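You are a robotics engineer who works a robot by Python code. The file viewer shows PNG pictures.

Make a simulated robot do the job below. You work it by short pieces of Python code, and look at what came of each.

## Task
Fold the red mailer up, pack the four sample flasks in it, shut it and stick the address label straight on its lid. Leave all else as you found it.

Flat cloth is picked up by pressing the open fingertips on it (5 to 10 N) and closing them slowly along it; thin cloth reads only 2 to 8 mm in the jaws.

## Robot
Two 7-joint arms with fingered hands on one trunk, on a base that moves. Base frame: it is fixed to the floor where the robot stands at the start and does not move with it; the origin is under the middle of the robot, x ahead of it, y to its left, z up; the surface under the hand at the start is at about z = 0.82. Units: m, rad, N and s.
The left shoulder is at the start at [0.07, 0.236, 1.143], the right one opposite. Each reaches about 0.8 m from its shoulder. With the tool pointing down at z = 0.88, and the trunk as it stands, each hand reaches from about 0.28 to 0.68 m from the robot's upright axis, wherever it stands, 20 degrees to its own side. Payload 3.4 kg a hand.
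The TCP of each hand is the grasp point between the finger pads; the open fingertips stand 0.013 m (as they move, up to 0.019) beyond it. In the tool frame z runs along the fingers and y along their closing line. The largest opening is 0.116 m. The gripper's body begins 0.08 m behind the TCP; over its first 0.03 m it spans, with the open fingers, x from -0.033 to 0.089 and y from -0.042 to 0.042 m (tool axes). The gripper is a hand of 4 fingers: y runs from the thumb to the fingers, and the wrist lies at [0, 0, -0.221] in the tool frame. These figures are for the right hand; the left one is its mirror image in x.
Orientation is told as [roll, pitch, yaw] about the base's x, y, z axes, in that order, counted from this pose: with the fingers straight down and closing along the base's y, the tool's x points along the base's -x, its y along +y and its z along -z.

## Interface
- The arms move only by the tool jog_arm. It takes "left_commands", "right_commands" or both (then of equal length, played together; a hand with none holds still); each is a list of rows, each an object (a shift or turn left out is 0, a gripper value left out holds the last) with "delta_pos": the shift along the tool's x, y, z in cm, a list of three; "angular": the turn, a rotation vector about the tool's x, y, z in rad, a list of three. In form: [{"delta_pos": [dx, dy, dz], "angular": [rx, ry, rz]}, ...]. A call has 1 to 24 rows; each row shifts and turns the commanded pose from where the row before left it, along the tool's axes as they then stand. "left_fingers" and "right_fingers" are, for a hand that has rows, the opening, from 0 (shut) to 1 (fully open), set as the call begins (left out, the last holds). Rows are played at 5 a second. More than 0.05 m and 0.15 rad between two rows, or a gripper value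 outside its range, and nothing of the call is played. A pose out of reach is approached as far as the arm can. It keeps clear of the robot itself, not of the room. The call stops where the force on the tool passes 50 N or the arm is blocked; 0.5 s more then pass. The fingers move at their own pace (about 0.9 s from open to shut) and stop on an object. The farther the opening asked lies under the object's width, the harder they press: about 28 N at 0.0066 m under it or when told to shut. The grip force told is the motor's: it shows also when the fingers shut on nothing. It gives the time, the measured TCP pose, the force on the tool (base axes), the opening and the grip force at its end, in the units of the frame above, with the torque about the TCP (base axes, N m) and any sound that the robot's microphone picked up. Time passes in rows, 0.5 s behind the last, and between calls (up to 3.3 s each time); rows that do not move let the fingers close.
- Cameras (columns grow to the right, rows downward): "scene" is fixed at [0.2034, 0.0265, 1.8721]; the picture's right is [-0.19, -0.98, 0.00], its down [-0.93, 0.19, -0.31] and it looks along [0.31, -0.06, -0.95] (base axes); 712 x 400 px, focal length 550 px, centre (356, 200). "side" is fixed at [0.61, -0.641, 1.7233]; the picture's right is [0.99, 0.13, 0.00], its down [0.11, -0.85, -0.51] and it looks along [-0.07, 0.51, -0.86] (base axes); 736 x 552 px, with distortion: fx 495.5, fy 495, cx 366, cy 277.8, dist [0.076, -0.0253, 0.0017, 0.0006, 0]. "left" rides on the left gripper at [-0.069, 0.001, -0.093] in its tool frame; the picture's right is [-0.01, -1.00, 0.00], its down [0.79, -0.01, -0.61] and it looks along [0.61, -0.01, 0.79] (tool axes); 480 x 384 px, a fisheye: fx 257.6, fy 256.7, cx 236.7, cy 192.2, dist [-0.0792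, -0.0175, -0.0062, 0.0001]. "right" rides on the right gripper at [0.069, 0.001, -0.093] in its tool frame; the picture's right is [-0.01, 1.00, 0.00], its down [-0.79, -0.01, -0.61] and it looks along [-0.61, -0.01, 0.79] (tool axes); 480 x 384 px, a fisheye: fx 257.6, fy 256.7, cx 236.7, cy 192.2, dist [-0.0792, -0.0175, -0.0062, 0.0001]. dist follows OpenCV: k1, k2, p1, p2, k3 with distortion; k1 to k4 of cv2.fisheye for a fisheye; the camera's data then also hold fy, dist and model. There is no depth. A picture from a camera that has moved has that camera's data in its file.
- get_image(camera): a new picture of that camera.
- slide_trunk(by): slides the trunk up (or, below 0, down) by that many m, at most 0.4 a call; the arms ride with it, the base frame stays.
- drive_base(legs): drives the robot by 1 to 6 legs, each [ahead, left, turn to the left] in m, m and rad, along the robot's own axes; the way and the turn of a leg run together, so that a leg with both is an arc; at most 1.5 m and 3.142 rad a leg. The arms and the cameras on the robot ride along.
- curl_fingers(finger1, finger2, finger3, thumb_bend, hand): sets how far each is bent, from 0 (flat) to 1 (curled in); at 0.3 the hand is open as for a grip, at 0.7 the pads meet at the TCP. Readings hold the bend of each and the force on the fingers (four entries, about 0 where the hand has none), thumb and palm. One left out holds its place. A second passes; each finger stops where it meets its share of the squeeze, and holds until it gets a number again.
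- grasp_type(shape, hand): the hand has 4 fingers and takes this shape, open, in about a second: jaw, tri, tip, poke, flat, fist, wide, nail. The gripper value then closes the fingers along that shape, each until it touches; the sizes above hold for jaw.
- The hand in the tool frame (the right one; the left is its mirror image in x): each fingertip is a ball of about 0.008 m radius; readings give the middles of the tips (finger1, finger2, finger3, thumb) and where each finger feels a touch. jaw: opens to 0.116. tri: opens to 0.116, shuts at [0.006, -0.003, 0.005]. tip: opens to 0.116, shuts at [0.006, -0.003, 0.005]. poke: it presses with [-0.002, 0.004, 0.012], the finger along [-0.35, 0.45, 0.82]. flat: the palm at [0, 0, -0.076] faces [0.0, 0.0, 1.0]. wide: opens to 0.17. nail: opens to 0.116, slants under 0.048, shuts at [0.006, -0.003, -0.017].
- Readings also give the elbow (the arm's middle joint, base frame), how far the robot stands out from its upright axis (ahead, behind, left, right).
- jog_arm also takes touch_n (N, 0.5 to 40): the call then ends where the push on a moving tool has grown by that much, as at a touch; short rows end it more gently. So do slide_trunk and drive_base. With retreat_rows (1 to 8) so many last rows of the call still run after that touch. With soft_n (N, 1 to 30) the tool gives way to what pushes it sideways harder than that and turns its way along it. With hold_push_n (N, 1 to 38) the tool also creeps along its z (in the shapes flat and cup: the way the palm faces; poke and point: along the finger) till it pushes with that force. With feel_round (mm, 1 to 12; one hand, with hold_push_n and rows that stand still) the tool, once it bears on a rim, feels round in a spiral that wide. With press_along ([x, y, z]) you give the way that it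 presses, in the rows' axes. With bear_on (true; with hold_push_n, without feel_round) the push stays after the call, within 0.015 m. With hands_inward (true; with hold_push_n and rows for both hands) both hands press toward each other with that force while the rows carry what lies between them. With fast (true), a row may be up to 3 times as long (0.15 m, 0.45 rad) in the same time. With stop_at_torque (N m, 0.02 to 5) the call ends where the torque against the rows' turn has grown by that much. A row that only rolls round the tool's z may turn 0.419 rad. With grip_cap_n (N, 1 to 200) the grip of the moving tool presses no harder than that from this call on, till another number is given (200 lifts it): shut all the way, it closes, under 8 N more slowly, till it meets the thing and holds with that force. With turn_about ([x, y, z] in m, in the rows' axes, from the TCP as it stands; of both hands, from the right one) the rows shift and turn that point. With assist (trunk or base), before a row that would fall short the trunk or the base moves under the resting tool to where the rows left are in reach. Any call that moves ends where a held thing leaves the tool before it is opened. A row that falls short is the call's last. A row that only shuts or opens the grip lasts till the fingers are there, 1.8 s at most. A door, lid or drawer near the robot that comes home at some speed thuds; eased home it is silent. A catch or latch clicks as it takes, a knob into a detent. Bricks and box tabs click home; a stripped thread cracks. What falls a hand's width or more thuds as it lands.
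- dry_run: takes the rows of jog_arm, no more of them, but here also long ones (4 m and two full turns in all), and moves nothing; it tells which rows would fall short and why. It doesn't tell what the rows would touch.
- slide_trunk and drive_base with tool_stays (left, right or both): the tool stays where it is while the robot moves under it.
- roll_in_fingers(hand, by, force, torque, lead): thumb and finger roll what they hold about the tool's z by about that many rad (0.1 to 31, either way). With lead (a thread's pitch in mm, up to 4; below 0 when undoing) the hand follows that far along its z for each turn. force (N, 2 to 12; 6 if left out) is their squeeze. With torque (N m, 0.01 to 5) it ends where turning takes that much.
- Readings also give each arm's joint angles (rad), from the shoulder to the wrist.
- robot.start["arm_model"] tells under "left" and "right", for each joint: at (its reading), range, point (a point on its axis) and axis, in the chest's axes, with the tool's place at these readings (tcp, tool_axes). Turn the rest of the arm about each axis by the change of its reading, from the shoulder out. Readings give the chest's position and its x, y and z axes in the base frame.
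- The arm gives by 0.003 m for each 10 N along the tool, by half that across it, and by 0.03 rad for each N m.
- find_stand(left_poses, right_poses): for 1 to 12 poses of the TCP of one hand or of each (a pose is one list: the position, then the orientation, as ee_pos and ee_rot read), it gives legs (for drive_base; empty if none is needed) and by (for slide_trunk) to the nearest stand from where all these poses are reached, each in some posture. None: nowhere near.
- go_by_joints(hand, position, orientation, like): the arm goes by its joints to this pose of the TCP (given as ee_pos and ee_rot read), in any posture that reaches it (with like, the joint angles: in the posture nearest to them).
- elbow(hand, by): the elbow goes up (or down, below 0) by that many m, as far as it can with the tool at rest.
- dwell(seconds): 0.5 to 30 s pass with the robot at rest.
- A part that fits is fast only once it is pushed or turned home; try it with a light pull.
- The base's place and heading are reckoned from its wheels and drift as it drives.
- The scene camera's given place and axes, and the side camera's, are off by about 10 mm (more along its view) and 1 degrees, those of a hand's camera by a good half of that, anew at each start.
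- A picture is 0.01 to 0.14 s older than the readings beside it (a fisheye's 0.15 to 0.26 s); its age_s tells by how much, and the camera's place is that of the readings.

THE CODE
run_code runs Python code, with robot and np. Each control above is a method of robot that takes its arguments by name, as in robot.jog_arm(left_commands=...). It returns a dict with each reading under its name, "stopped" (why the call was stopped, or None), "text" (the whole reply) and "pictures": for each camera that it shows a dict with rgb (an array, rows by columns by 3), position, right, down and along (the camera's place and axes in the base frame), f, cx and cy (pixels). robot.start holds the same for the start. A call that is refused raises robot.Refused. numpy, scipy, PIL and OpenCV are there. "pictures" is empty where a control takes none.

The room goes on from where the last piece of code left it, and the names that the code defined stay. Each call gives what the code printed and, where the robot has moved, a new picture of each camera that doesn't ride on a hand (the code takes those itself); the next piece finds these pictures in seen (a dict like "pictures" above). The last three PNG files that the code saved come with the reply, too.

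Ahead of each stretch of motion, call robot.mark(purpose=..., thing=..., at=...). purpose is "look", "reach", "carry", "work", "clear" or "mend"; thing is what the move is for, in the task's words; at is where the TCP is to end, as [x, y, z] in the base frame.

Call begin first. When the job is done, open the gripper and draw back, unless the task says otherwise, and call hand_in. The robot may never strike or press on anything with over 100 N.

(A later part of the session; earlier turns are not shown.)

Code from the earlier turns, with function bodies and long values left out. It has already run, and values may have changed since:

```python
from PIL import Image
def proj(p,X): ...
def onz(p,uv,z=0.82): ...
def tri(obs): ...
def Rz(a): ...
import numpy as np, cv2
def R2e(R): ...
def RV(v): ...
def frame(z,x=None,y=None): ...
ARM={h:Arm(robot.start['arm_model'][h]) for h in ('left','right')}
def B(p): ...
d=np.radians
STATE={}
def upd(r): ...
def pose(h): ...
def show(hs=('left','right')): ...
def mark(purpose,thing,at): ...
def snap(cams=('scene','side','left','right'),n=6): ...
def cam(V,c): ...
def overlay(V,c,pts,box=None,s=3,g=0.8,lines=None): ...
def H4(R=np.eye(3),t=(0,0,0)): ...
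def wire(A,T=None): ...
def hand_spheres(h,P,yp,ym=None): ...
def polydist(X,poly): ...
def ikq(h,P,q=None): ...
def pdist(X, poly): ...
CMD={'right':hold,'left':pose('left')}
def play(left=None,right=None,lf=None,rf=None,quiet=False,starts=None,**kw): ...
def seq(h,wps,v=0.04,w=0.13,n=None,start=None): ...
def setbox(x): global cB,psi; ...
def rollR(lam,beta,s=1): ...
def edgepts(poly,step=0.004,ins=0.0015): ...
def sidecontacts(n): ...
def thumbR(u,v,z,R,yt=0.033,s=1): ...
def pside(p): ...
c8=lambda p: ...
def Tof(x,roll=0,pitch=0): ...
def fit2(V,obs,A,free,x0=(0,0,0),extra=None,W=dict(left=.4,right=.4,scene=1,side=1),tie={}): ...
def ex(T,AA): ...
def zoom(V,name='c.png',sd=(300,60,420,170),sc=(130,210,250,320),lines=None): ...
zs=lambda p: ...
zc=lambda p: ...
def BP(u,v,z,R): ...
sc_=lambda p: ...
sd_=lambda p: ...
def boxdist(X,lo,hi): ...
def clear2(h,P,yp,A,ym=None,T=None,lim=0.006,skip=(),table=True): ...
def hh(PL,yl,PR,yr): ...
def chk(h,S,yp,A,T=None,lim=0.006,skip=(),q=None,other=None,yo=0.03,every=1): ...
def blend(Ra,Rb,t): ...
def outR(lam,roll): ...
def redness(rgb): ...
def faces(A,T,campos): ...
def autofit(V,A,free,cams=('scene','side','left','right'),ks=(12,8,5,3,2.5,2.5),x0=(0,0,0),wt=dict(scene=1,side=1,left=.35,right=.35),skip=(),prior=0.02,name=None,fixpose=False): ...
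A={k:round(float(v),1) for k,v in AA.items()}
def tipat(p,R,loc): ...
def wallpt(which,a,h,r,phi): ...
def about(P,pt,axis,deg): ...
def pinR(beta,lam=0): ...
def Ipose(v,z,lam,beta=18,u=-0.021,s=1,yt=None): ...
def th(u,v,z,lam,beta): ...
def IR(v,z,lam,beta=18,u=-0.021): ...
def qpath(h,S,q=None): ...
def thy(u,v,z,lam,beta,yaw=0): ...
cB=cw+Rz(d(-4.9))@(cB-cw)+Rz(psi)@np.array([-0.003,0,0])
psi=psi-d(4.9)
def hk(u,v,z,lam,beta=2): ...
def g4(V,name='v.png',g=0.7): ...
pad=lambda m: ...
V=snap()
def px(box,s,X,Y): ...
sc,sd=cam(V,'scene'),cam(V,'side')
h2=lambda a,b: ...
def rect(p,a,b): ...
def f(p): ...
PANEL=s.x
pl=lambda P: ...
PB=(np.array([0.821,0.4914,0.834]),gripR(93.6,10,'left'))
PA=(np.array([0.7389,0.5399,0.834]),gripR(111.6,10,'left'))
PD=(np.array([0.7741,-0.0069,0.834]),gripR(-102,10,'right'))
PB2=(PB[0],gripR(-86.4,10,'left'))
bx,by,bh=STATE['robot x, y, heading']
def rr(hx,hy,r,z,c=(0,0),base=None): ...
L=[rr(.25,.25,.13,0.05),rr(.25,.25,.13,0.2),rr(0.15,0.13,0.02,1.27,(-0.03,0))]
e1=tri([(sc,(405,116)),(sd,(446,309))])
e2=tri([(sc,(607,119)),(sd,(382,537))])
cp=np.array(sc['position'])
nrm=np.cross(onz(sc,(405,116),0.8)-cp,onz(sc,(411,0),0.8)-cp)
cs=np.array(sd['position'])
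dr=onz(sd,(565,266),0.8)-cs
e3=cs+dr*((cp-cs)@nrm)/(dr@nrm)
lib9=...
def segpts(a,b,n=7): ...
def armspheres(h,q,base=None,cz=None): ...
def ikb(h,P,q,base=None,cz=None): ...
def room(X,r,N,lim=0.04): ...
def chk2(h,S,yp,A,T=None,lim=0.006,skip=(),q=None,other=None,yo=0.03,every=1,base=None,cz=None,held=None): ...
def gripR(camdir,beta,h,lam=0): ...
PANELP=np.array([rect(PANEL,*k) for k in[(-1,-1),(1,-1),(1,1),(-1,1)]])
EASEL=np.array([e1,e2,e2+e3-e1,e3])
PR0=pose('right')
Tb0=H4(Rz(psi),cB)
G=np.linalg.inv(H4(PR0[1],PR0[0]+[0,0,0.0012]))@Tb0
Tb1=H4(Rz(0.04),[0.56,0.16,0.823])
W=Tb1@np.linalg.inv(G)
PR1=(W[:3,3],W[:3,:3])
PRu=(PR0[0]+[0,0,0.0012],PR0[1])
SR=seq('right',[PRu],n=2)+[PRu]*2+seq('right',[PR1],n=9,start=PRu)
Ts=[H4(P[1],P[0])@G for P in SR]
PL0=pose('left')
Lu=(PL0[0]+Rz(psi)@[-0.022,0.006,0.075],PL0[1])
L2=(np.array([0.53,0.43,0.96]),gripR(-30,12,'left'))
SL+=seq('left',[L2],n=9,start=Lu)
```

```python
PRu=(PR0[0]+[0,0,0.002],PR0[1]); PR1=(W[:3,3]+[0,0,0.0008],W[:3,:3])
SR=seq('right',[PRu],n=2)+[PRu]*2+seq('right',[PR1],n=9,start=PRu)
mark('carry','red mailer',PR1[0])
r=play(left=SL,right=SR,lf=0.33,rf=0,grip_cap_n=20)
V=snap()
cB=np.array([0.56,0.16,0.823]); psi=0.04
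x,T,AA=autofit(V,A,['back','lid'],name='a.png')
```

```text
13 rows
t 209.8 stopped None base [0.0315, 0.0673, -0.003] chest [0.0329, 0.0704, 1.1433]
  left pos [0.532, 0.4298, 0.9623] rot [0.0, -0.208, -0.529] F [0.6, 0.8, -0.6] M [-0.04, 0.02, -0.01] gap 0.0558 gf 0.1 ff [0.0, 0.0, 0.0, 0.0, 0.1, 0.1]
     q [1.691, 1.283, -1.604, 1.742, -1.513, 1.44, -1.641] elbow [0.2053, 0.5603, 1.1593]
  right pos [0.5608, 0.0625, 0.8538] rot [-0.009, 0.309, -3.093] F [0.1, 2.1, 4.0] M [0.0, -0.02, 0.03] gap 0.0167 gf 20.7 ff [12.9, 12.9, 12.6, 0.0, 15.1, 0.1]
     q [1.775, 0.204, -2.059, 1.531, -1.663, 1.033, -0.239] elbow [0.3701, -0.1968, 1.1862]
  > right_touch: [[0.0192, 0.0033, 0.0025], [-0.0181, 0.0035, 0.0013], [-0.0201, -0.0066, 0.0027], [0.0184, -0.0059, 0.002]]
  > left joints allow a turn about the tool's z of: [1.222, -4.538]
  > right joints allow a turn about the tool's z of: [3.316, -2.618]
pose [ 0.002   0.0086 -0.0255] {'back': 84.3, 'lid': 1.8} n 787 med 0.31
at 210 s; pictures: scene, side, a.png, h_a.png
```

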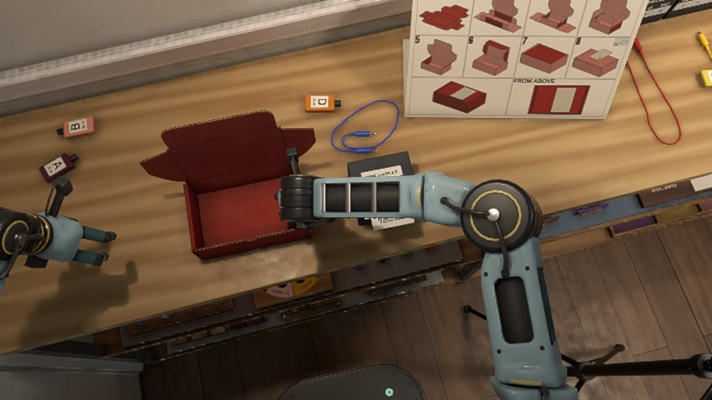

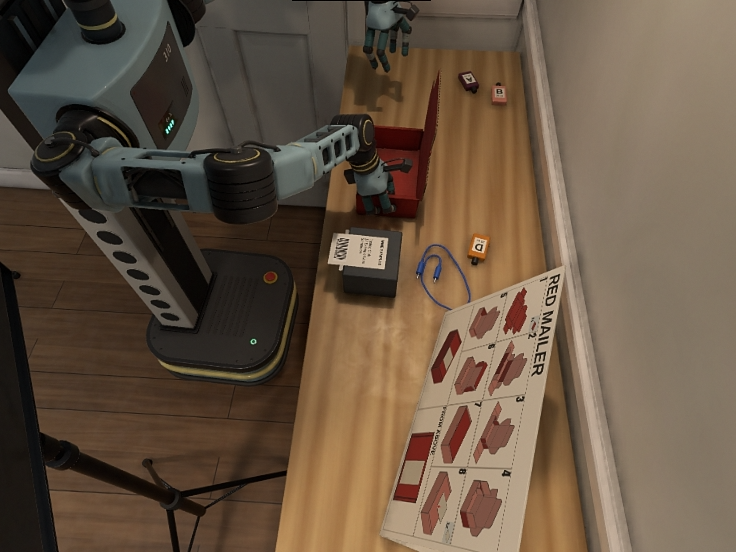

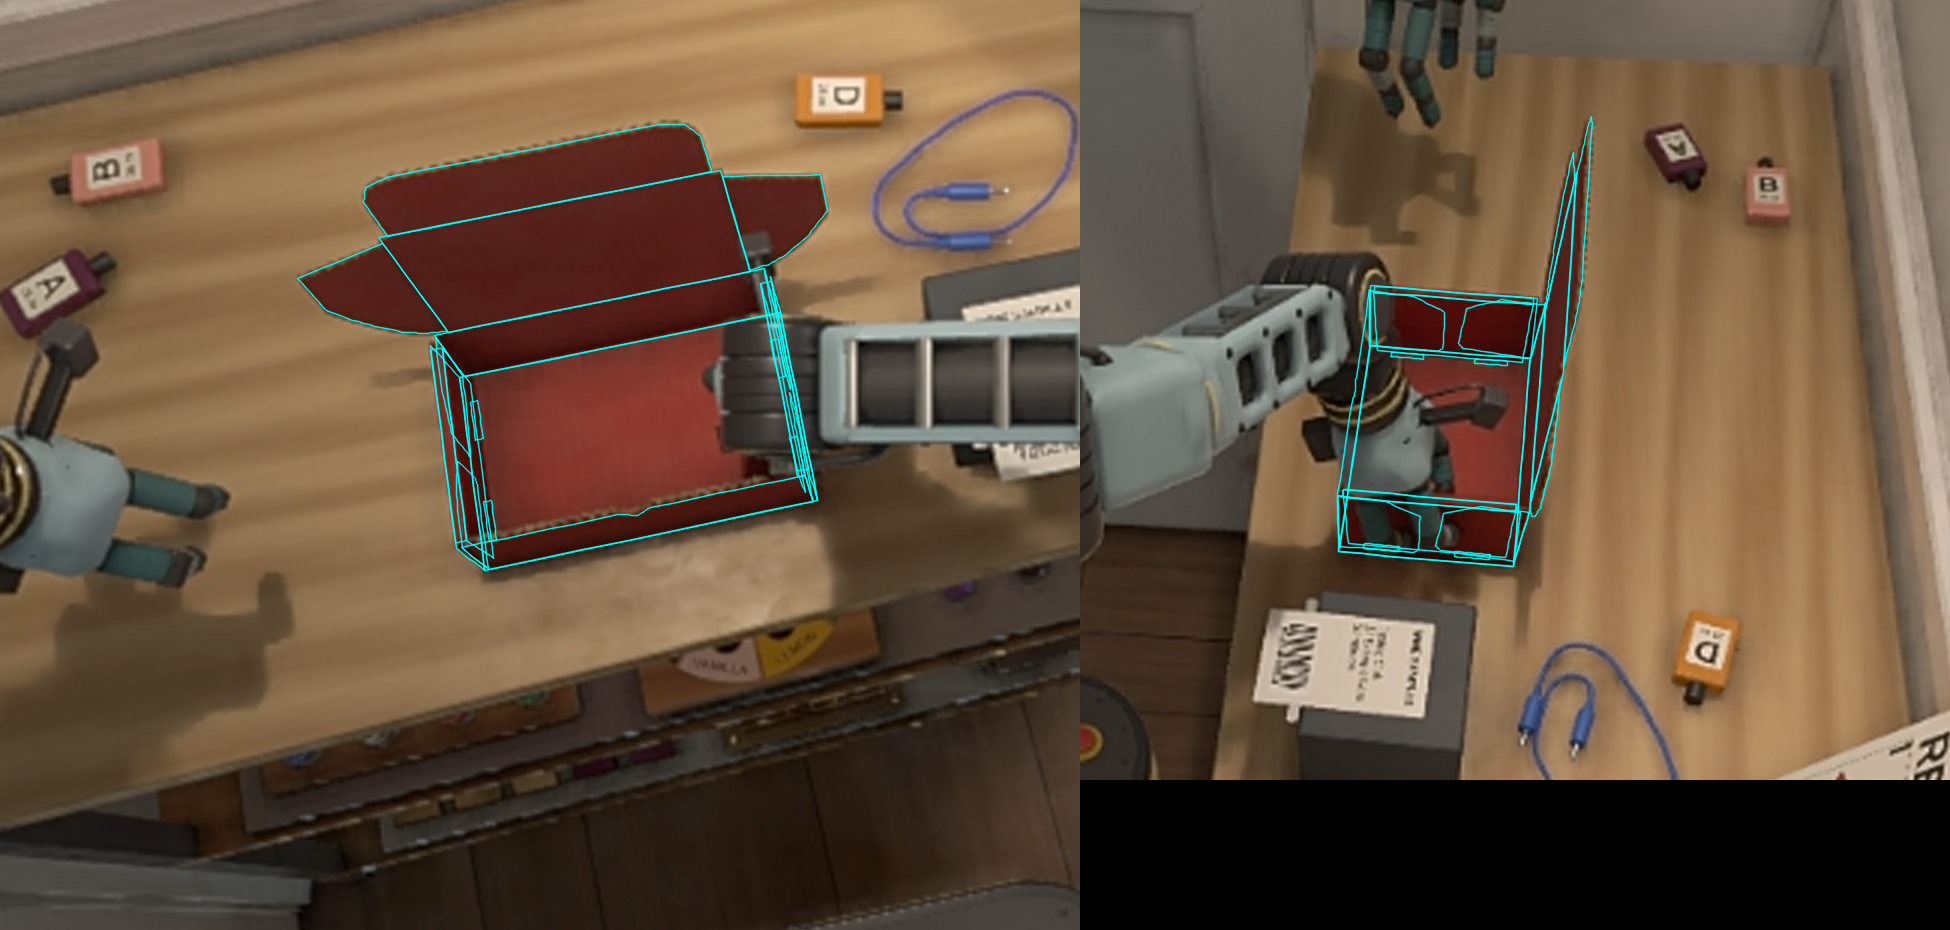

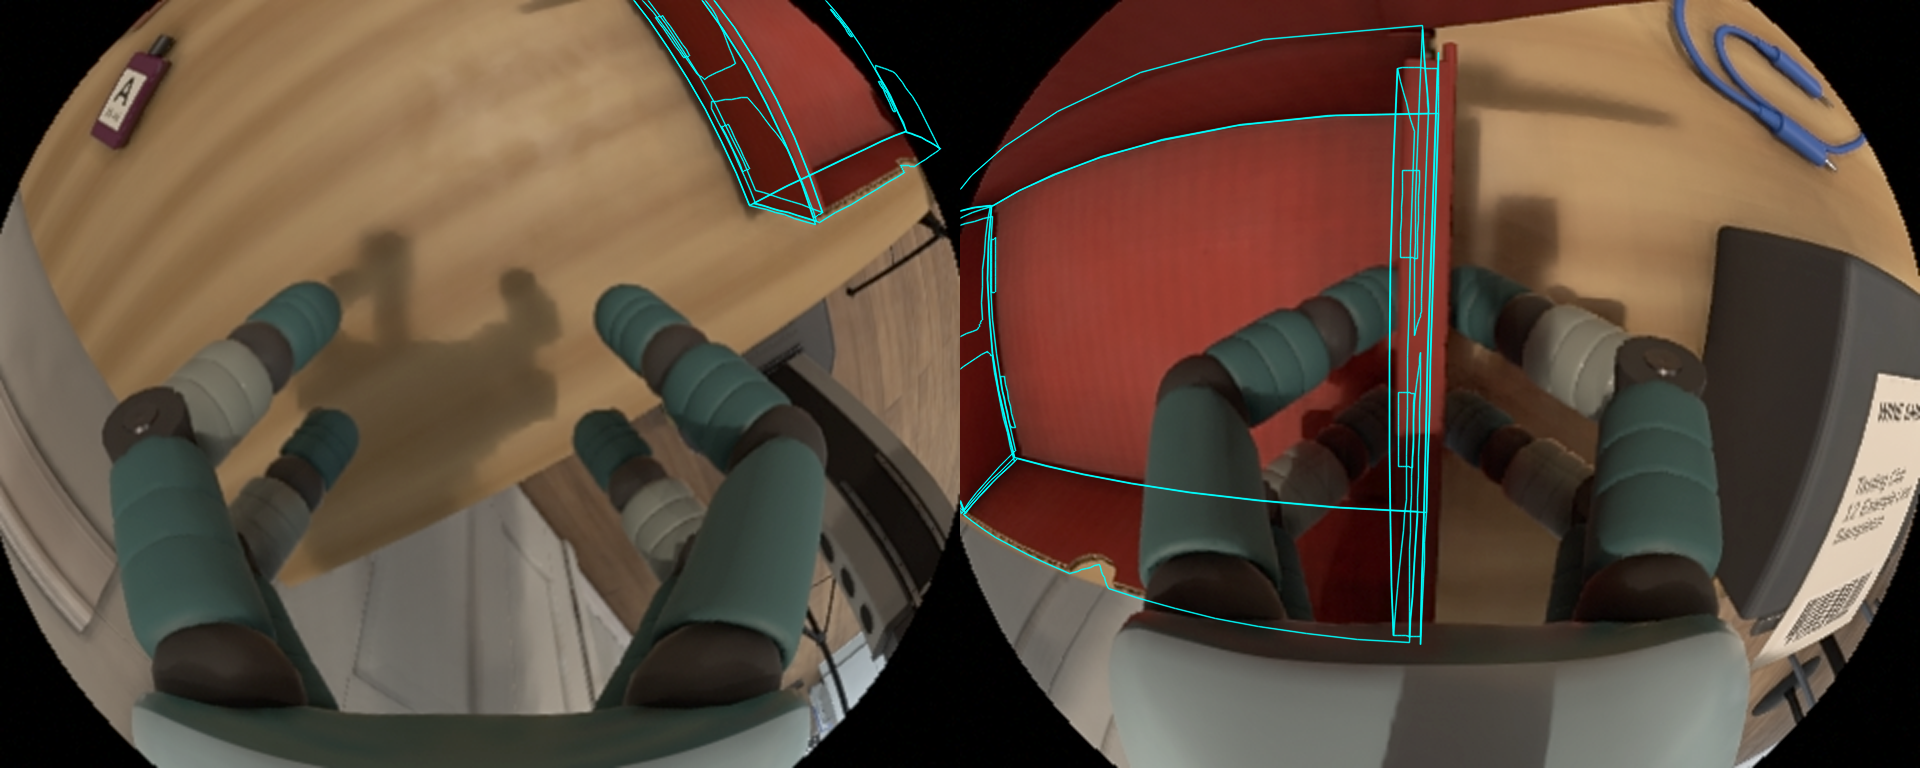

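```python
setbox(x); A.update(back=84.5,lid=1.5)
PR0=pose('right'); R1=(PR0[0]+Rz(psi)@[-0.018,0,0.058],PR0[1]); R2=(np.array([0.53,-0.06,0.985]),gripR(-55,10,'right'))
SR=[PR0]*2+seq('right',[R1,R2],start=PR0,n=10)
L3=(np.array([0.61,0.50,0.95]),gripR(-60,8,'left')); SL=seq('left',[L3],n=12)
qR=chk2('right',SR,0.028,A,lim=0.008); qL=chk2('left',SL,0.036,A,every=4)
S1=(0.11,0.14,-0.5); b0=np.array(STATE['robot x, y, heading'])
bs=[tuple(b0+(np.array(S1)-b0)*t) for t in np.linspace(0.2,1,5)]
qR=chk2('right',[R2]*5,0.028,A,q=qR,base=bs,every=2); qL=chk2('left',[L3]*5,0.036,A,q=qL,base=bs,every=2)
FLP=np.array([[a,b,0] for a in(-0.021,0,0.021) for b in(-0.009,0.009)]+[[-0.036,0,0]])
cA=np.array([0.7389,0.5399,0.834]); cBf=np.array([0.821,0.4914,0.834])
for nm,P in (('A',(cA,gripR(-68.4,8,'left'))),('B',(cBf,gripR(93.6,8,'left',-5))),('B',(cBf,gripR(93.6,8,'left',5))),('box',BP(-0.02,0.033,0.013,gripR(np.degrees(psi),10,'left'))),('box',BP(-0.02,-0.033,0.013,gripR(np.degrees(psi),10,'left')))):
    print(nm); chk2('left',seq('left',[P],start=L3),0.03,A,q=qL,base=S1,every=100,lim=0.012)
```

```text
box [0.5616 0.1687 0.823 ] 0.0145
0 [0.561 0.062 0.854] e0 j [ 1.51 -1.66  1.03 -0.25] el [ 0.37 -0.19  1.18] |  |  
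1 [0.561 0.062 0.854] e0 j [ 1.51 -1.66  1.03 -0.25] el [ 0.37 -0.19  1.18] |  |  
2 [0.552 0.062 0.881] e0 j [ 1.57 -1.63  1.08 -0.24] el [ 0.37 -0.2   1.2 ] |  |  
3 [0.542 0.062 0.914] e0 j [ 1.63 -1.58  1.13 -0.23] el [ 0.36 -0.21  1.22] |  |  
4 [0.539 0.059 0.93 ] e0 j [ 1.62 -1.53  1.19 -0.12] el [ 0.36 -0.21  1.23] |  |  
5 [0.537 0.052 0.945] e0 j [ 1.61 -1.49  1.25 -0.02] el [ 0.36 -0.21  1.23] |  |  
6 [0.534 0.04  0.957] e0 j [ 1.61 -1.44  1.3   0.08] el [ 0.35 -0.21  1.24] |  |  
7 [0.533 0.024 0.968] e0 j [ 1.61 -1.41  1.34  0.17] el [ 0.35 -0.22  1.25] |  |  
8 [0.531 0.005 0.976] e0 j [ 1.62 -1.37  1.37  0.25] el [ 0.34 -0.23  1.25] |  |  
9 [ 0.53  -0.017  0.981] e0 j [ 1.63 -1.34  1.4   0.33] el [ 0.34 -0.25  1.25] |  |  
10 [ 0.53  -0.043  0.984] e0 j [ 1.64 -1.32  1.43  0.4 ] el [ 0.33 -0.26  1.25] |  |  
11 [ 0.53  -0.06   0.985] e0 j [ 1.65 -1.31  1.44  0.44] el [ 0.33 -0.27  1.25] |  |  
0 [0.534 0.434 0.959] e0 j [ 1.7  -1.51  1.44 -1.69] el [0.21 0.56 1.15] |  |  
4 [0.563 0.459 0.956] e0 j [ 1.46 -1.47  1.46 -2.02] el [0.23 0.55 1.16] |  |  
8 [0.591 0.484 0.952] e0 j [ 1.16 -1.44  1.51 -2.36] el [0.27 0.52 1.16] |  |  
11 [0.61 0.5  0.95] e0 j [ 0.92 -1.43  1.54 -2.6 ] el [0.29 0.5  1.16] |  |  
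0 [ 0.53  -0.06   0.985] e0 j [ 1.61 -1.3   1.43  0.4 ] el [ 0.32 -0.26  1.25] |  |  
2 [ 0.53  -0.06   0.985] e0 j [ 1.55 -1.3   1.42  0.31] el [ 0.3  -0.25  1.25] |  |  
4 [ 0.53  -0.06   0.985] e0 j [ 1.5  -1.3   1.41  0.2 ] el [ 0.28 -0.22  1.25] |  |  
0 [0.61 0.5  0.95] e0 j [ 1.22 -1.44  1.53 -2.48] el [0.29 0.54 1.15] |  |  
2 [0.61 0.5  0.95] e0 j [ 1.64 -1.48  1.56 -2.34] el [0.3  0.58 1.14] |  |  elb-WALL:40
4 [0.61 0.5  0.95] e0 j [ 1.92 -1.5   1.61 -2.3 ] el [0.3  0.59 1.13] |  |  elb-WALL:30 elb-LEVER:33
A
0 [0.625 0.505 0.937] e0 j [ 1.86 -1.51  1.56 -2.34] el [0.31 0.59 1.13] |  |  elb-WALL:31 elb-LEVER:35
5 [0.739 0.54  0.834] e0 j [ 1.12 -1.29  1.23 -2.79] el [0.43 0.54 1.13] | f1t-table:4 f2d-table:9 f2t-table:-2 f3d-table:9 f3t-table:-2 tht-table:4 |  
B
0 [0.616 0.5   0.947] e0 j [ 1.91 -1.51  1.59 -2.22] el [0.3  0.59 1.13] |  |  elb-WALL:30 elb-LEVER:34
21 [0.821 0.491 0.834] e4 j [ 0.2  -1.41  1.44 -0.07] el [0.54 0.38 1.1 ] | f1t-table:6 f2t-table:1 f3d-table:6 f3t-table:-4 thd-table:12 tht-table:1 |  
B
0 [0.616 0.5   0.947] e0 j [ 1.91 -1.51  1.59 -2.23] el [0.3  0.59 1.13] |  |  elb-WALL:30 elb-LEVER:34
21 [0.821 0.491 0.834] e0 j [ 0.85 -1.52  1.24  0.24] el [0.51 0.47 1.13] | f1d-table:12 f1t-table:1 f2d-table:6 f2t-table:-4 f3t-table:1 tht-table:6 |  
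box
0 [0.605 0.478 0.942] e0 j [ 2.01 -1.52  1.56 -2.15] el [0.3  0.59 1.13] |  |  elb-WALL:29 elb-LEVER:33
8 [0.541 0.201 0.836] e0 j [ 2.39 -2.02  1.35  0.11] el [0.49 0.5  1.13] | f1t-floor:3 f2d-floor:8 f2t-floor:-3 f3d-floor:8 f3t-floor:-3 tht-floor:3 f2p-front:8 f3p-front:8 f1p-t1L:10 f1p-t2L:9 f2p-t2L:9 f1t-table:6 f2d-table:11 f2t-table:-0 f3d-table:11 f3t-table:-0 tht-table:6 |  
box
0 [0.606 0.479 0.943] e0 j [ 2.   -1.51  1.57 -2.17] el [0.3  0.59 1.13] |  |  elb-WALL:29 elb-LEVER:33
10 [0.542 0.135 0.836] e0 j [ 2.25 -1.97  1.38  0.24] el [0.53 0.43 1.13] | f1t-floor:3 f2d-floor:8 f2t-floor:-3 f3d-floor:8 f3t-floor:-3 tht-floor:3 f2p-front:8 f3p-front:8 thp-t1R:10 f3p-t2R:9 thp-t2R:9 f1t-table:6 f2d-table:11 f2t-table:-0 f3d-table:11 f3t-table:-0 tht-table:6 |
at 210 s; pictures: none, as the robot has not moved
```

```python
L3=(np.array([0.62,0.49,0.945]),gripR(-58,8,'left')); SL=seq('left',[L3],n=12)
mark('reach','sample flask A',L3[0])
r=play(left=SL,right=SR,rf=0.33,grip_cap_n=16)
def legto(S,b=None):
    b=np.array(b if b is not None else STATE['robot x, y, heading']); dth=S[2]-b[2]; dp=Rz(-b[2])[:2,:2]@(np.array(S[:2])-b[:2])
    if abs(dth)<1e-4: v=dp
    else:
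        M=np.array([[np.sin(dth),np.cos(dth)-1],[1-np.cos(dth),np.sin(dth)]])/dth; v=np.linalg.solve(M,dp)
    return [round(float(v[0]),4),round(float(v[1]),4),round(float(dth),4)]
S1=(0.108,0.128,-0.52); print(legto(S1))
V=snap(); x,T,AA=autofit(V,A,['back','lid'],name='a.png')
```

```text
12 rows
t 213.0 stopped None base [0.0315, 0.0673, -0.003] chest [0.0354, 0.0696, 1.1472]
  left pos [0.6213, 0.4903, 0.9472] rot [0.001, -0.132, -1.017] F [1.1, -0.2, 0.3] M [-0.03, -0.02, 0.02] gap 0.0558 gf 0.0 ff [0.0, 0.1, 0.0, 0.0, 0.0, 0.0]
     q [1.639, 0.88, -1.623, 0.922, -1.429, 1.52, -2.546] elbow [0.2976, 0.497, 1.1582]
  right pos [0.5326, -0.0588, 0.9827] rot [-0.002, 0.174, 2.186] F [-0.3, -0.1, 0.1] M [-0.02, -0.02, -0.01] gap 0.0379 gf 0.0 ff [0.0, 0.0, 0.0, 0.1, 0.1, 0.0]
     q [2.054, 0.485, -2.004, 1.66, -1.319, 1.428, 0.449] elbow [0.3312, -0.2719, 1.2543]
  > left joints allow a turn about the tool's z of: [0.349, -5.585]
  > right joints allow a turn about the tool's z of: [2.793, -3.316]
[0.0589, 0.0793, -0.517]
pose [0.0003 0.002  0.0013] {'back': 84.4, 'lid': 1.5} n 1015 med 0.3
at 213 s; pictures: scene, side, a.png, h_a.png
```

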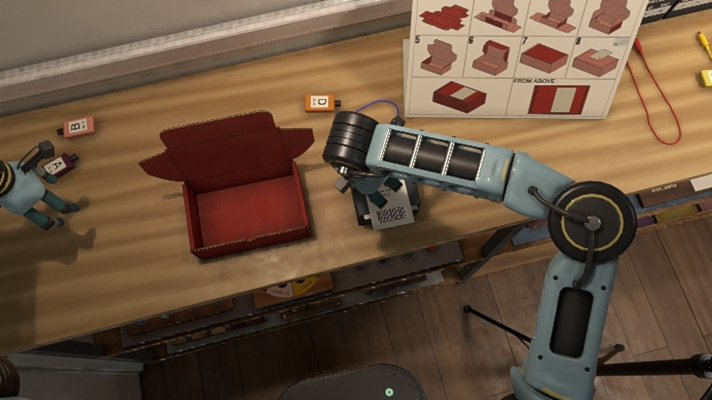

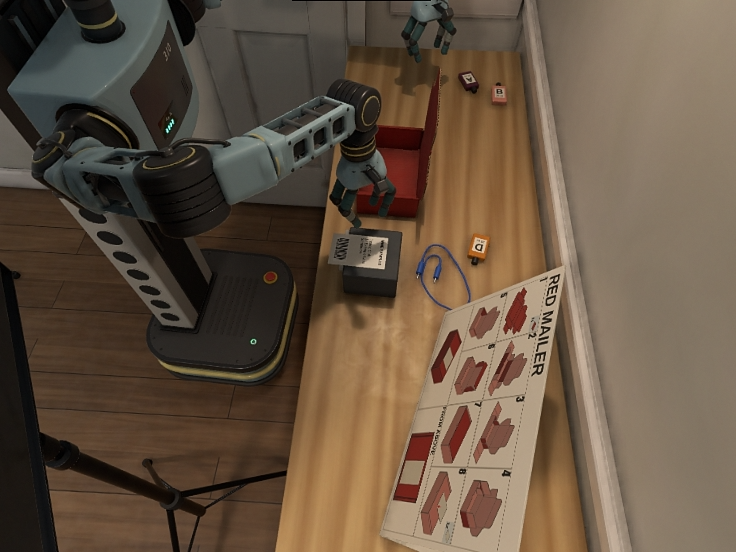

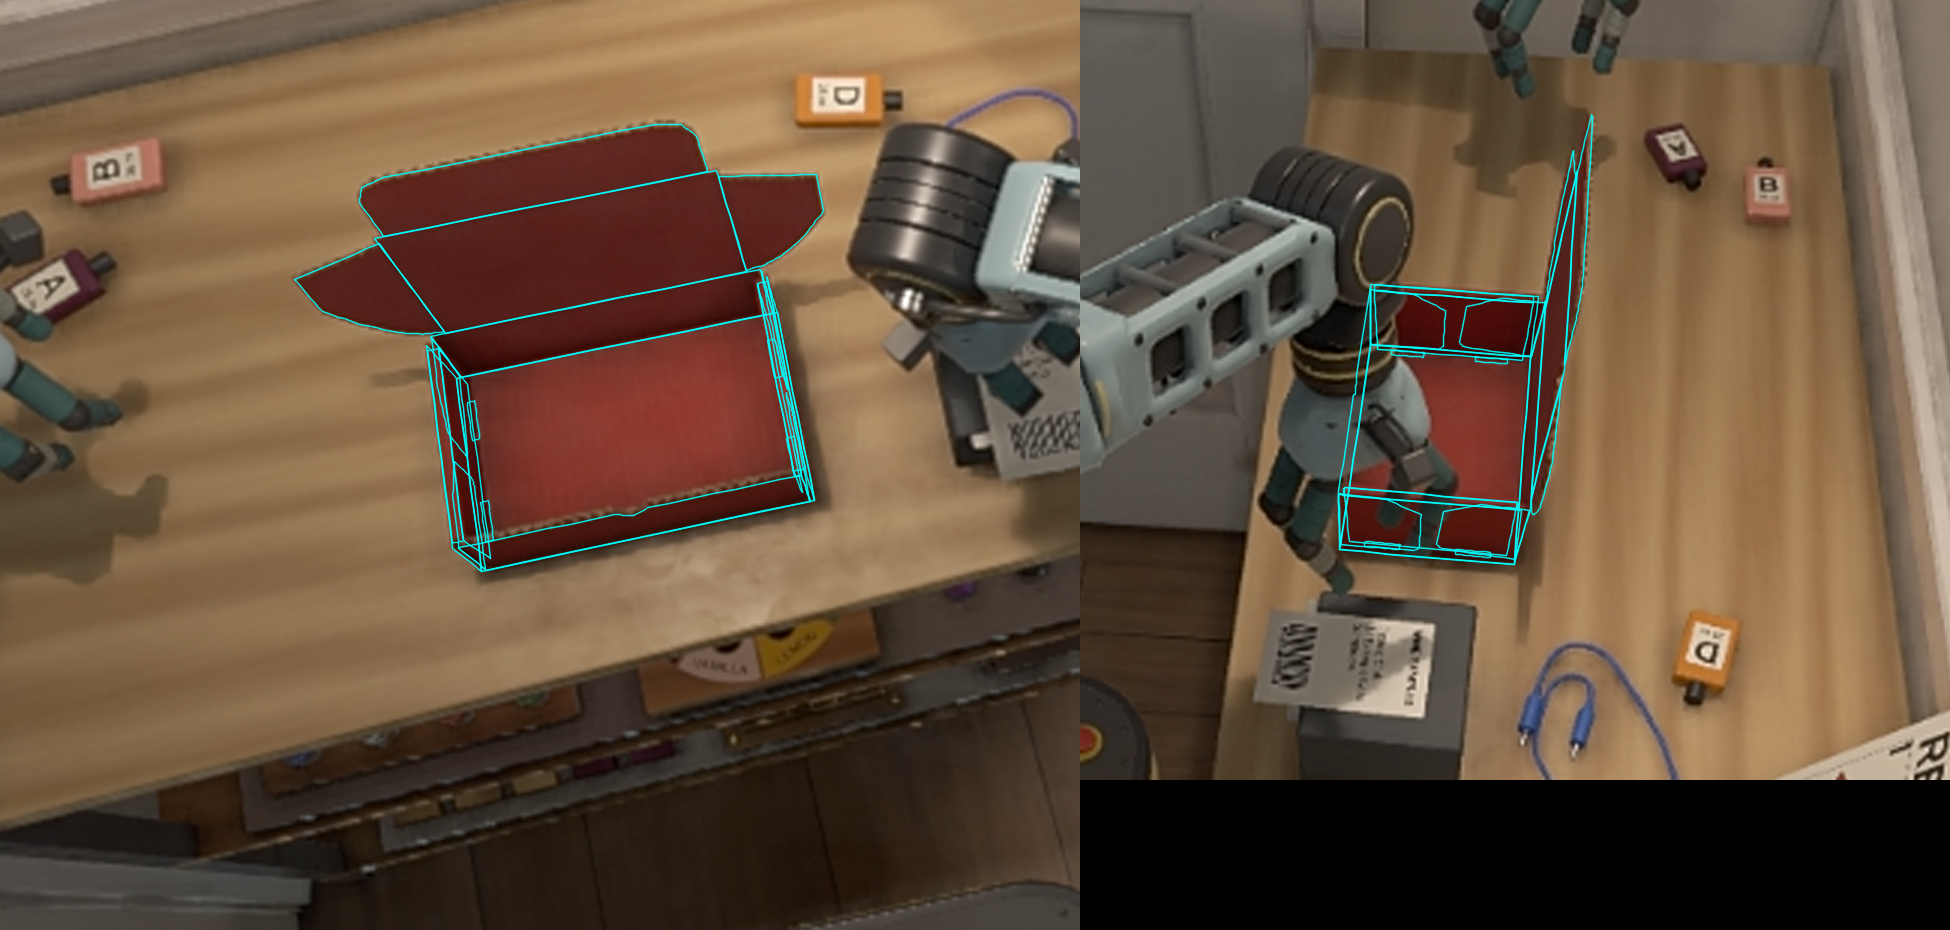

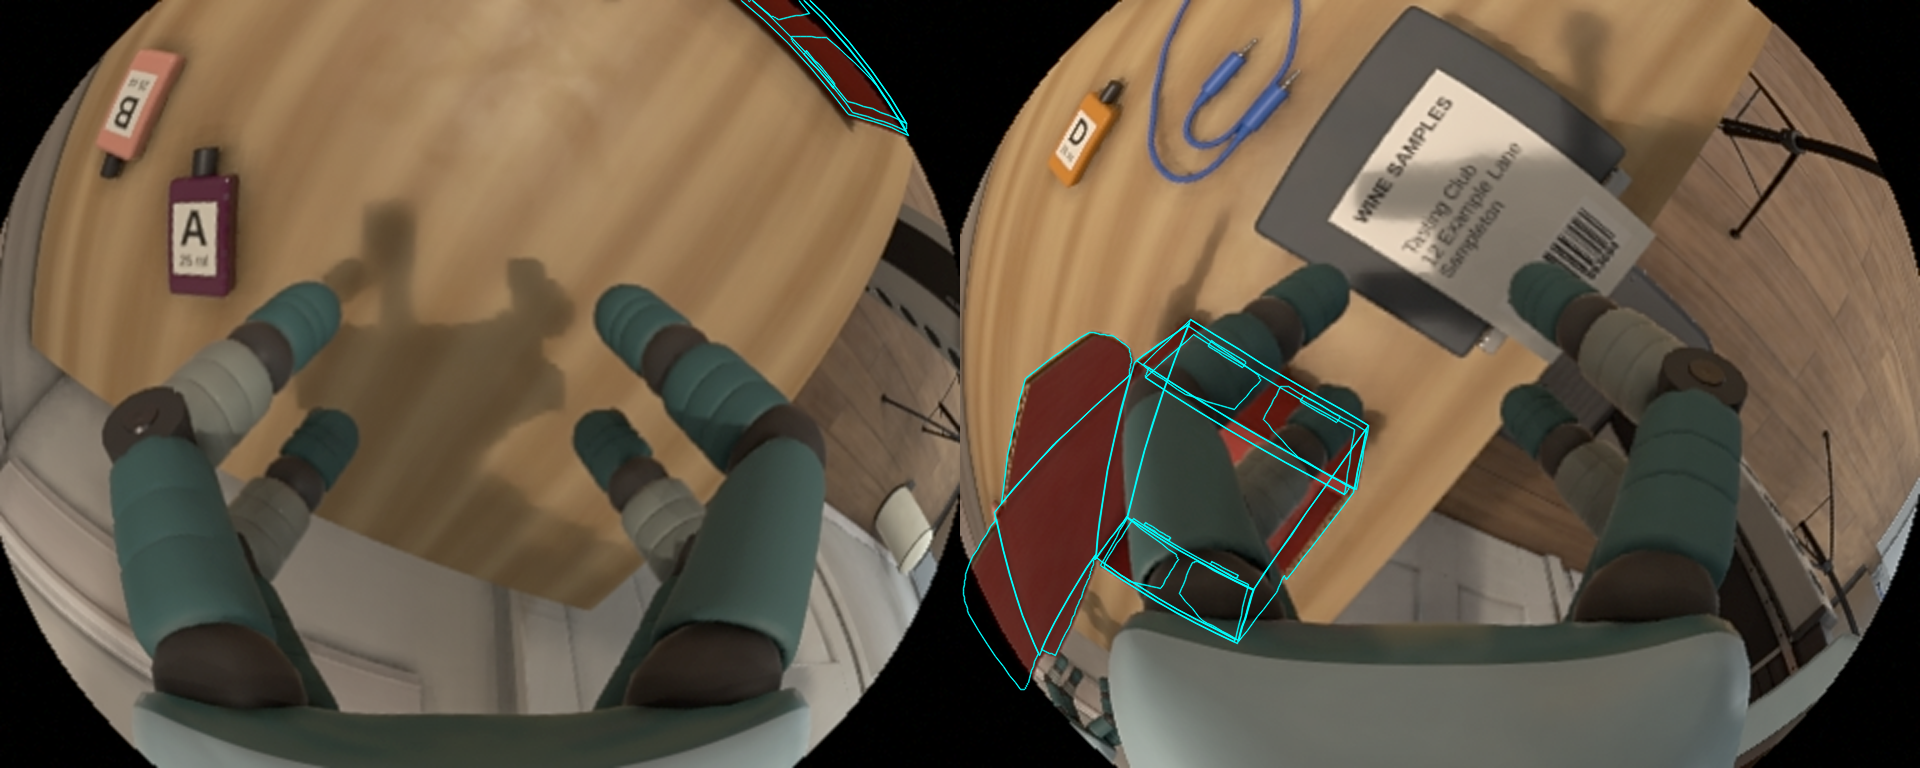

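```python
setbox(x); A.update(back=84.4,lid=1.5); VL=V
mark('reach','sample flask A',pose('left')[0])
r=upd(robot.drive_base(legs=[legto(S1)],tool_stays='both')); show()
CMD['left']=pose('left'); CMD['right']=pose('right')
V=snap(); x,T,AA=autofit(V,A,['back','lid'],name='a.png')
```

```text
box [0.5619 0.1707 0.823 ] 0.0158
t 217.8 stopped None base [0.1103, 0.1268, -0.523] chest [0.1096, 0.1304, 1.142]
  left pos [0.6228, 0.4887, 0.9478] rot [0.006, -0.133, -1.018] F [0.4, -0.8, -0.5] M [0.06, 0.01, 0.01] gap 0.0558 gf 0.1 ff [0.1, 0.0, 0.0, 0.1, 0.0, 0.0]
     q [1.717, 2.119, -1.571, 1.904, -1.52, 1.609, -2.279] elbow [0.3078, 0.572, 1.1232]
  right pos [0.5324, -0.0605, 0.9815] rot [0.003, 0.173, 2.187] F [0.4, 0.1, 0.3] M [0.02, 0.0, 0.0] gap 0.0379 gf 0.0 ff [0.0, 0.0, 0.1, 0.1, 0.0, 0.1]
     q [1.991, 0.052, -1.855, 1.466, -1.292, 1.41, 0.204] elbow [0.2787, -0.2236, 1.2475]
pose [-0.0001  0.0001 -0.0005] {'back': 84.4, 'lid': 1.5} n 1012 med 0.34
at 218 s; pictures: scene, side, a.png, h_a.png
```

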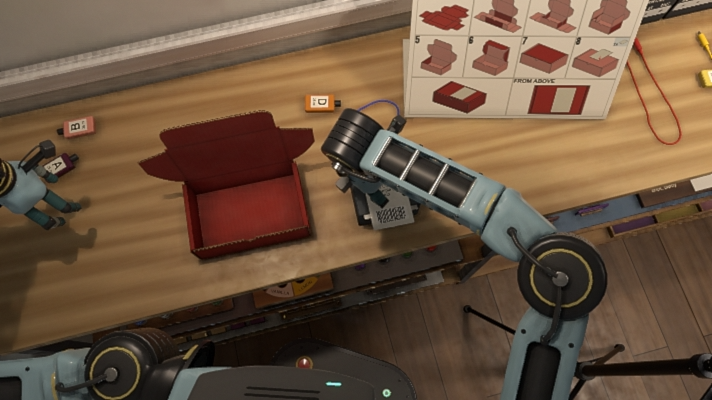

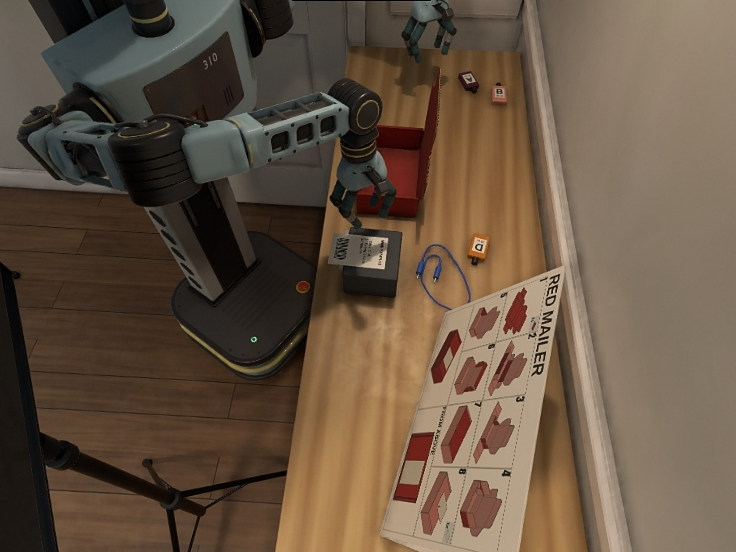

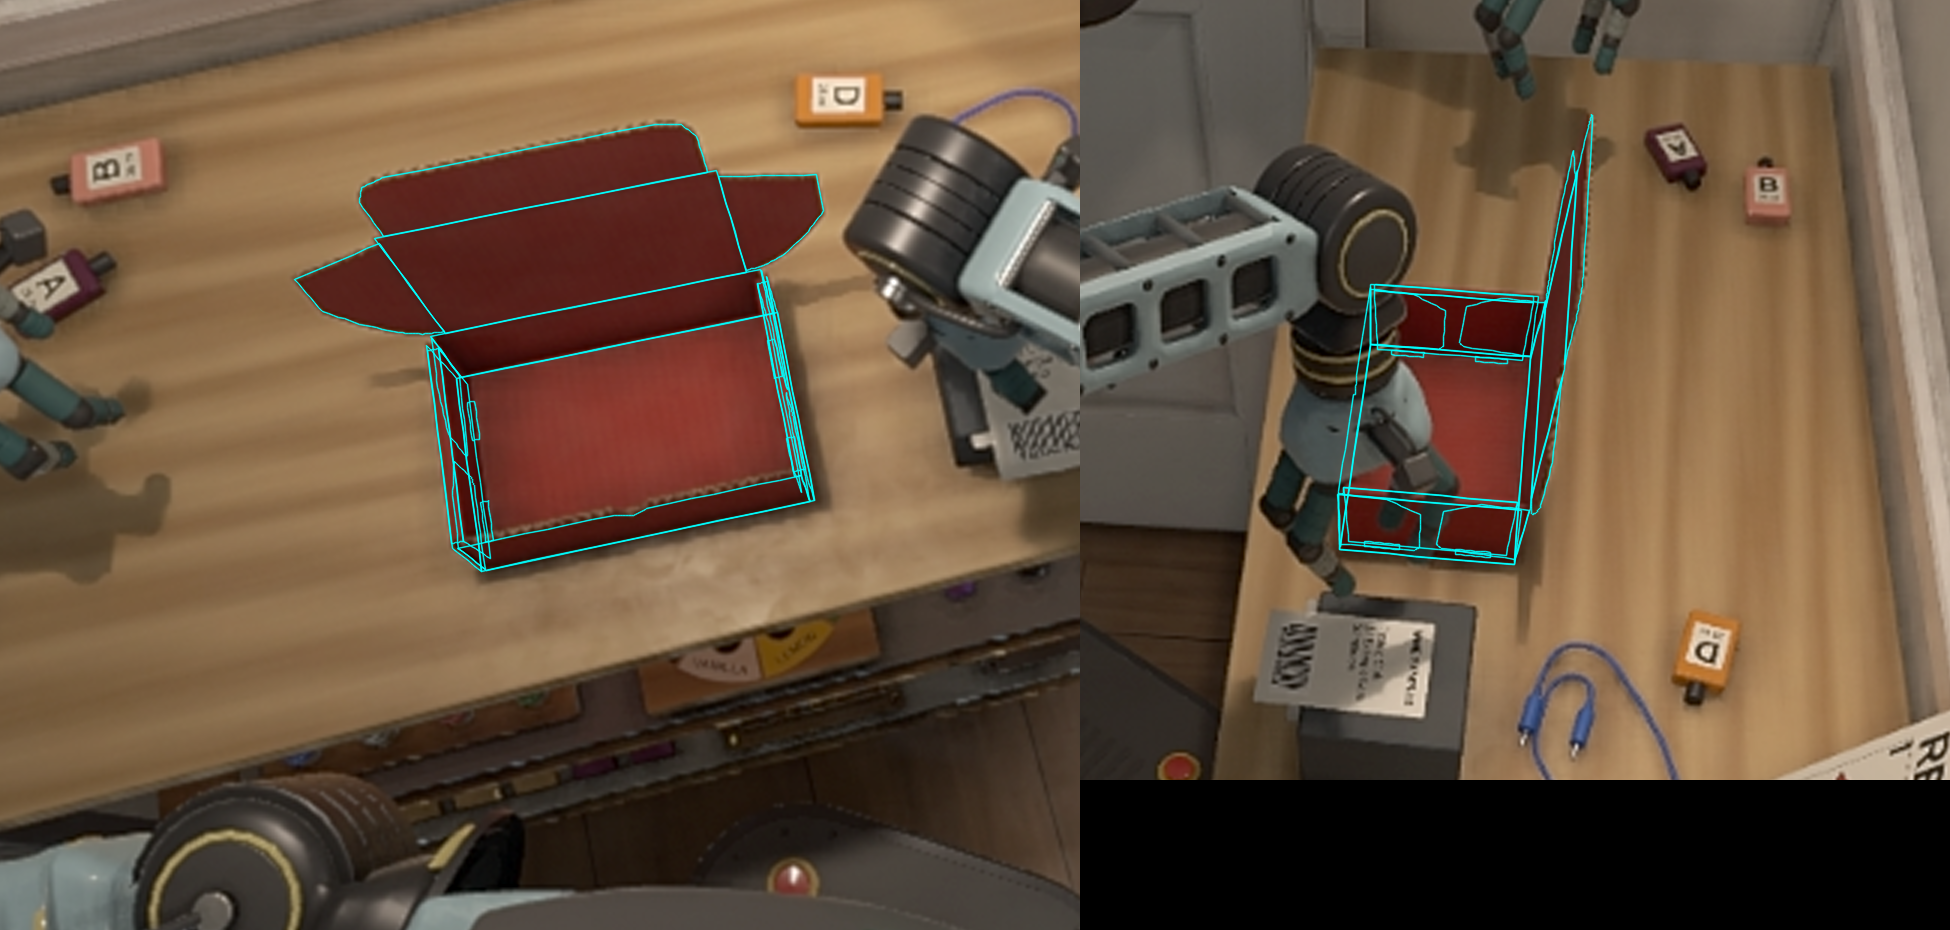

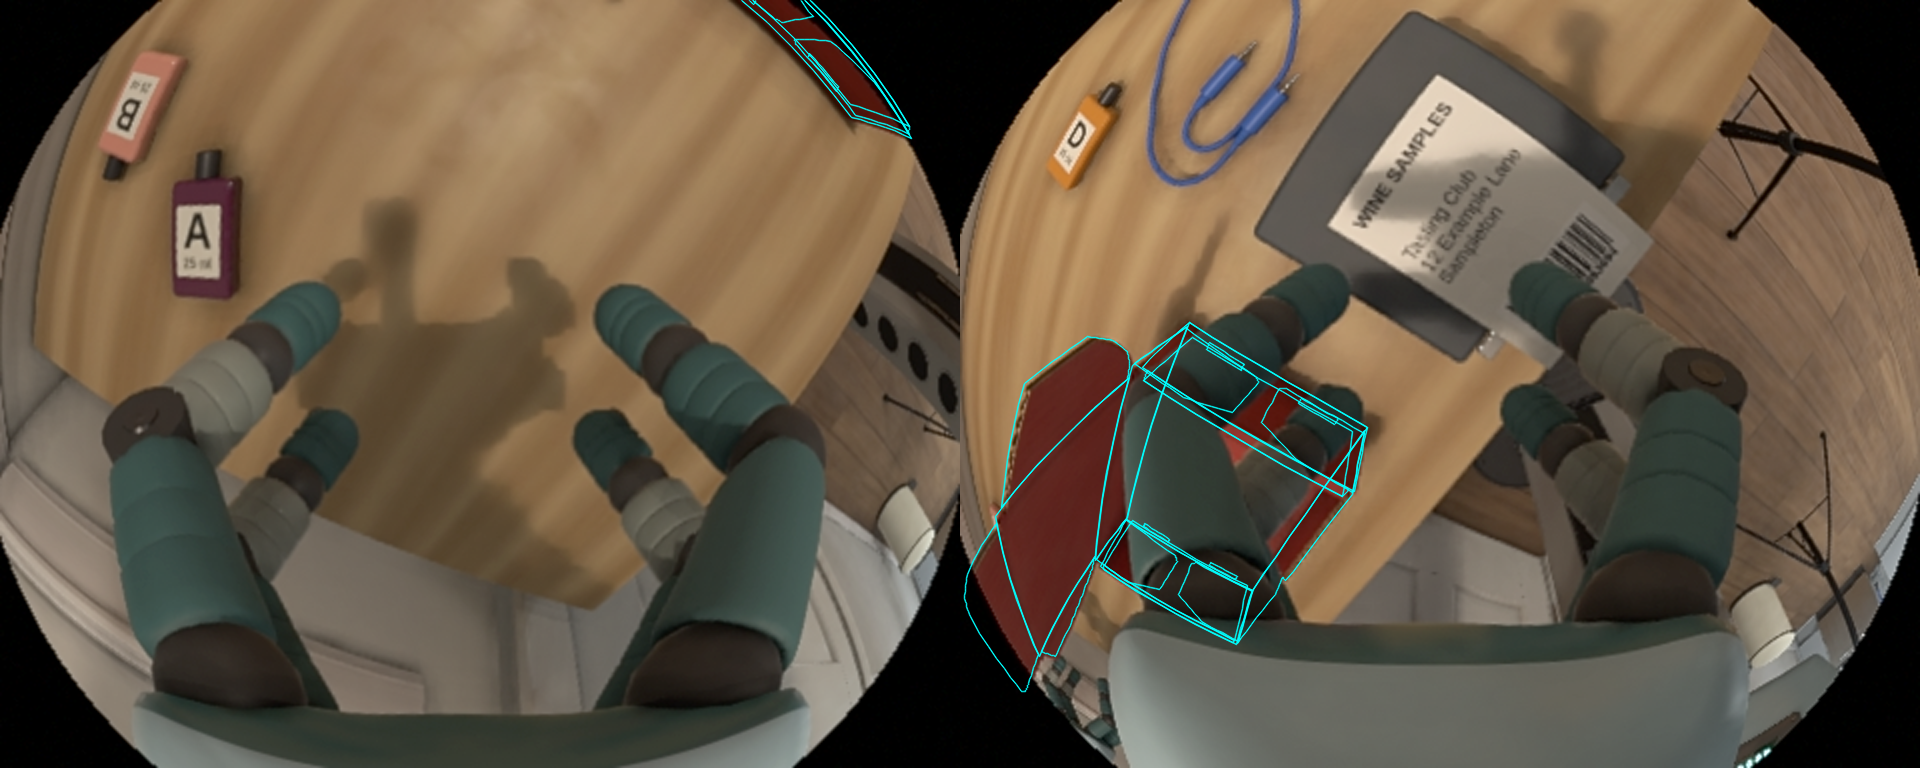

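```python
def flaskwire(c,yaw,z0=0.82,w=0.0175,l=0.0305,t=0.018):
    R=Rz(d(yaw)); o=np.array([c[0],c[1],z0]); L=[]
    for z in(0,t): L.append(np.array([[l,w,z],[l,-w,z],[-l,-w,z],[-l,w,z],[l,w,z]])@R.T+o)
    L.append(np.array([[l,0,t/2],[l+0.014,0,t/2]])@R.T+o); return L
def labelfit(V,c,guess,z=0.838,rad=0.035):
    p=cam(V,c); g=np.arange(-rad,rad,0.0004); X,Y=np.meshgrid(g+guess[0],g+guess[1]); uv=proj(p,np.c_[X.ravel(),Y.ravel(),np.full(X.size,z)])
    im=cv2.remap(p['rgb'].astype(np.float32),uv[:,0].reshape(X.shape).astype(np.float32),uv[:,1].reshape(X.shape).astype(np.float32),cv2.INTER_CUBIC)
    b=im[...,2]; th=0.5*(np.percentile(b,97)+np.percentile(b,50)); m=(b>th).astype(np.uint8)
    cs,_=cv2.findContours(m,cv2.RETR_EXTERNAL,cv2.CHAIN_APPROX_NONE); cn=max(cs,key=cv2.contourArea); (cx,cy),(w,h),a=cv2.minAreaRect(cn)
    if w<h: a+=90; w,h=h,w
    return np.array([guess[0]-rad+cx*0.0004,guess[1]-rad+cy*0.0004]).round(4),round(a,1),round(w*.4,1),round(h*.4,1)
for nm,g,c in (('A',cA,'left'),('A',cA,'side'),('B',cBf,'left'),('B',cBf,'scene'),('B',cBf,'side'),('D',(0.774,-0.007),'right'),('D',(0.774,-0.007),'scene'),('D',(0.774,-0.007),'side')): print(nm,c,labelfit(V,c,g))
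Image.fromarray(overlay(V,'left',None,(30,10,150,170),7,lines=flaskwire(cA,-68.4)+flaskwire(cBf,93.6))).save('b.png')
```

```text
A left (array([0.7381, 0.5422]), 113.8, 35.9, 26.3)
A side (array([0.7384, 0.537 ]), 115.0, 36.5, 26.4)
B left (array([0.8185, 0.4934]), 91.4, 36.2, 27.4)
B scene (array([0.8196, 0.4908]), 91.0, 37.0, 27.7)
B side (array([0.8197, 0.4888]), 91.8, 39.1, 27.0)
D right (array([ 0.7717, -0.0077]), 78.4, 35.8, 26.1)
D scene (array([ 0.7749, -0.0069]), 78.4, 36.2, 26.9)
D side (array([ 0.775 , -0.0065]), 78.3, 36.3, 26.0)
at 218 s; pictures: b.png
```

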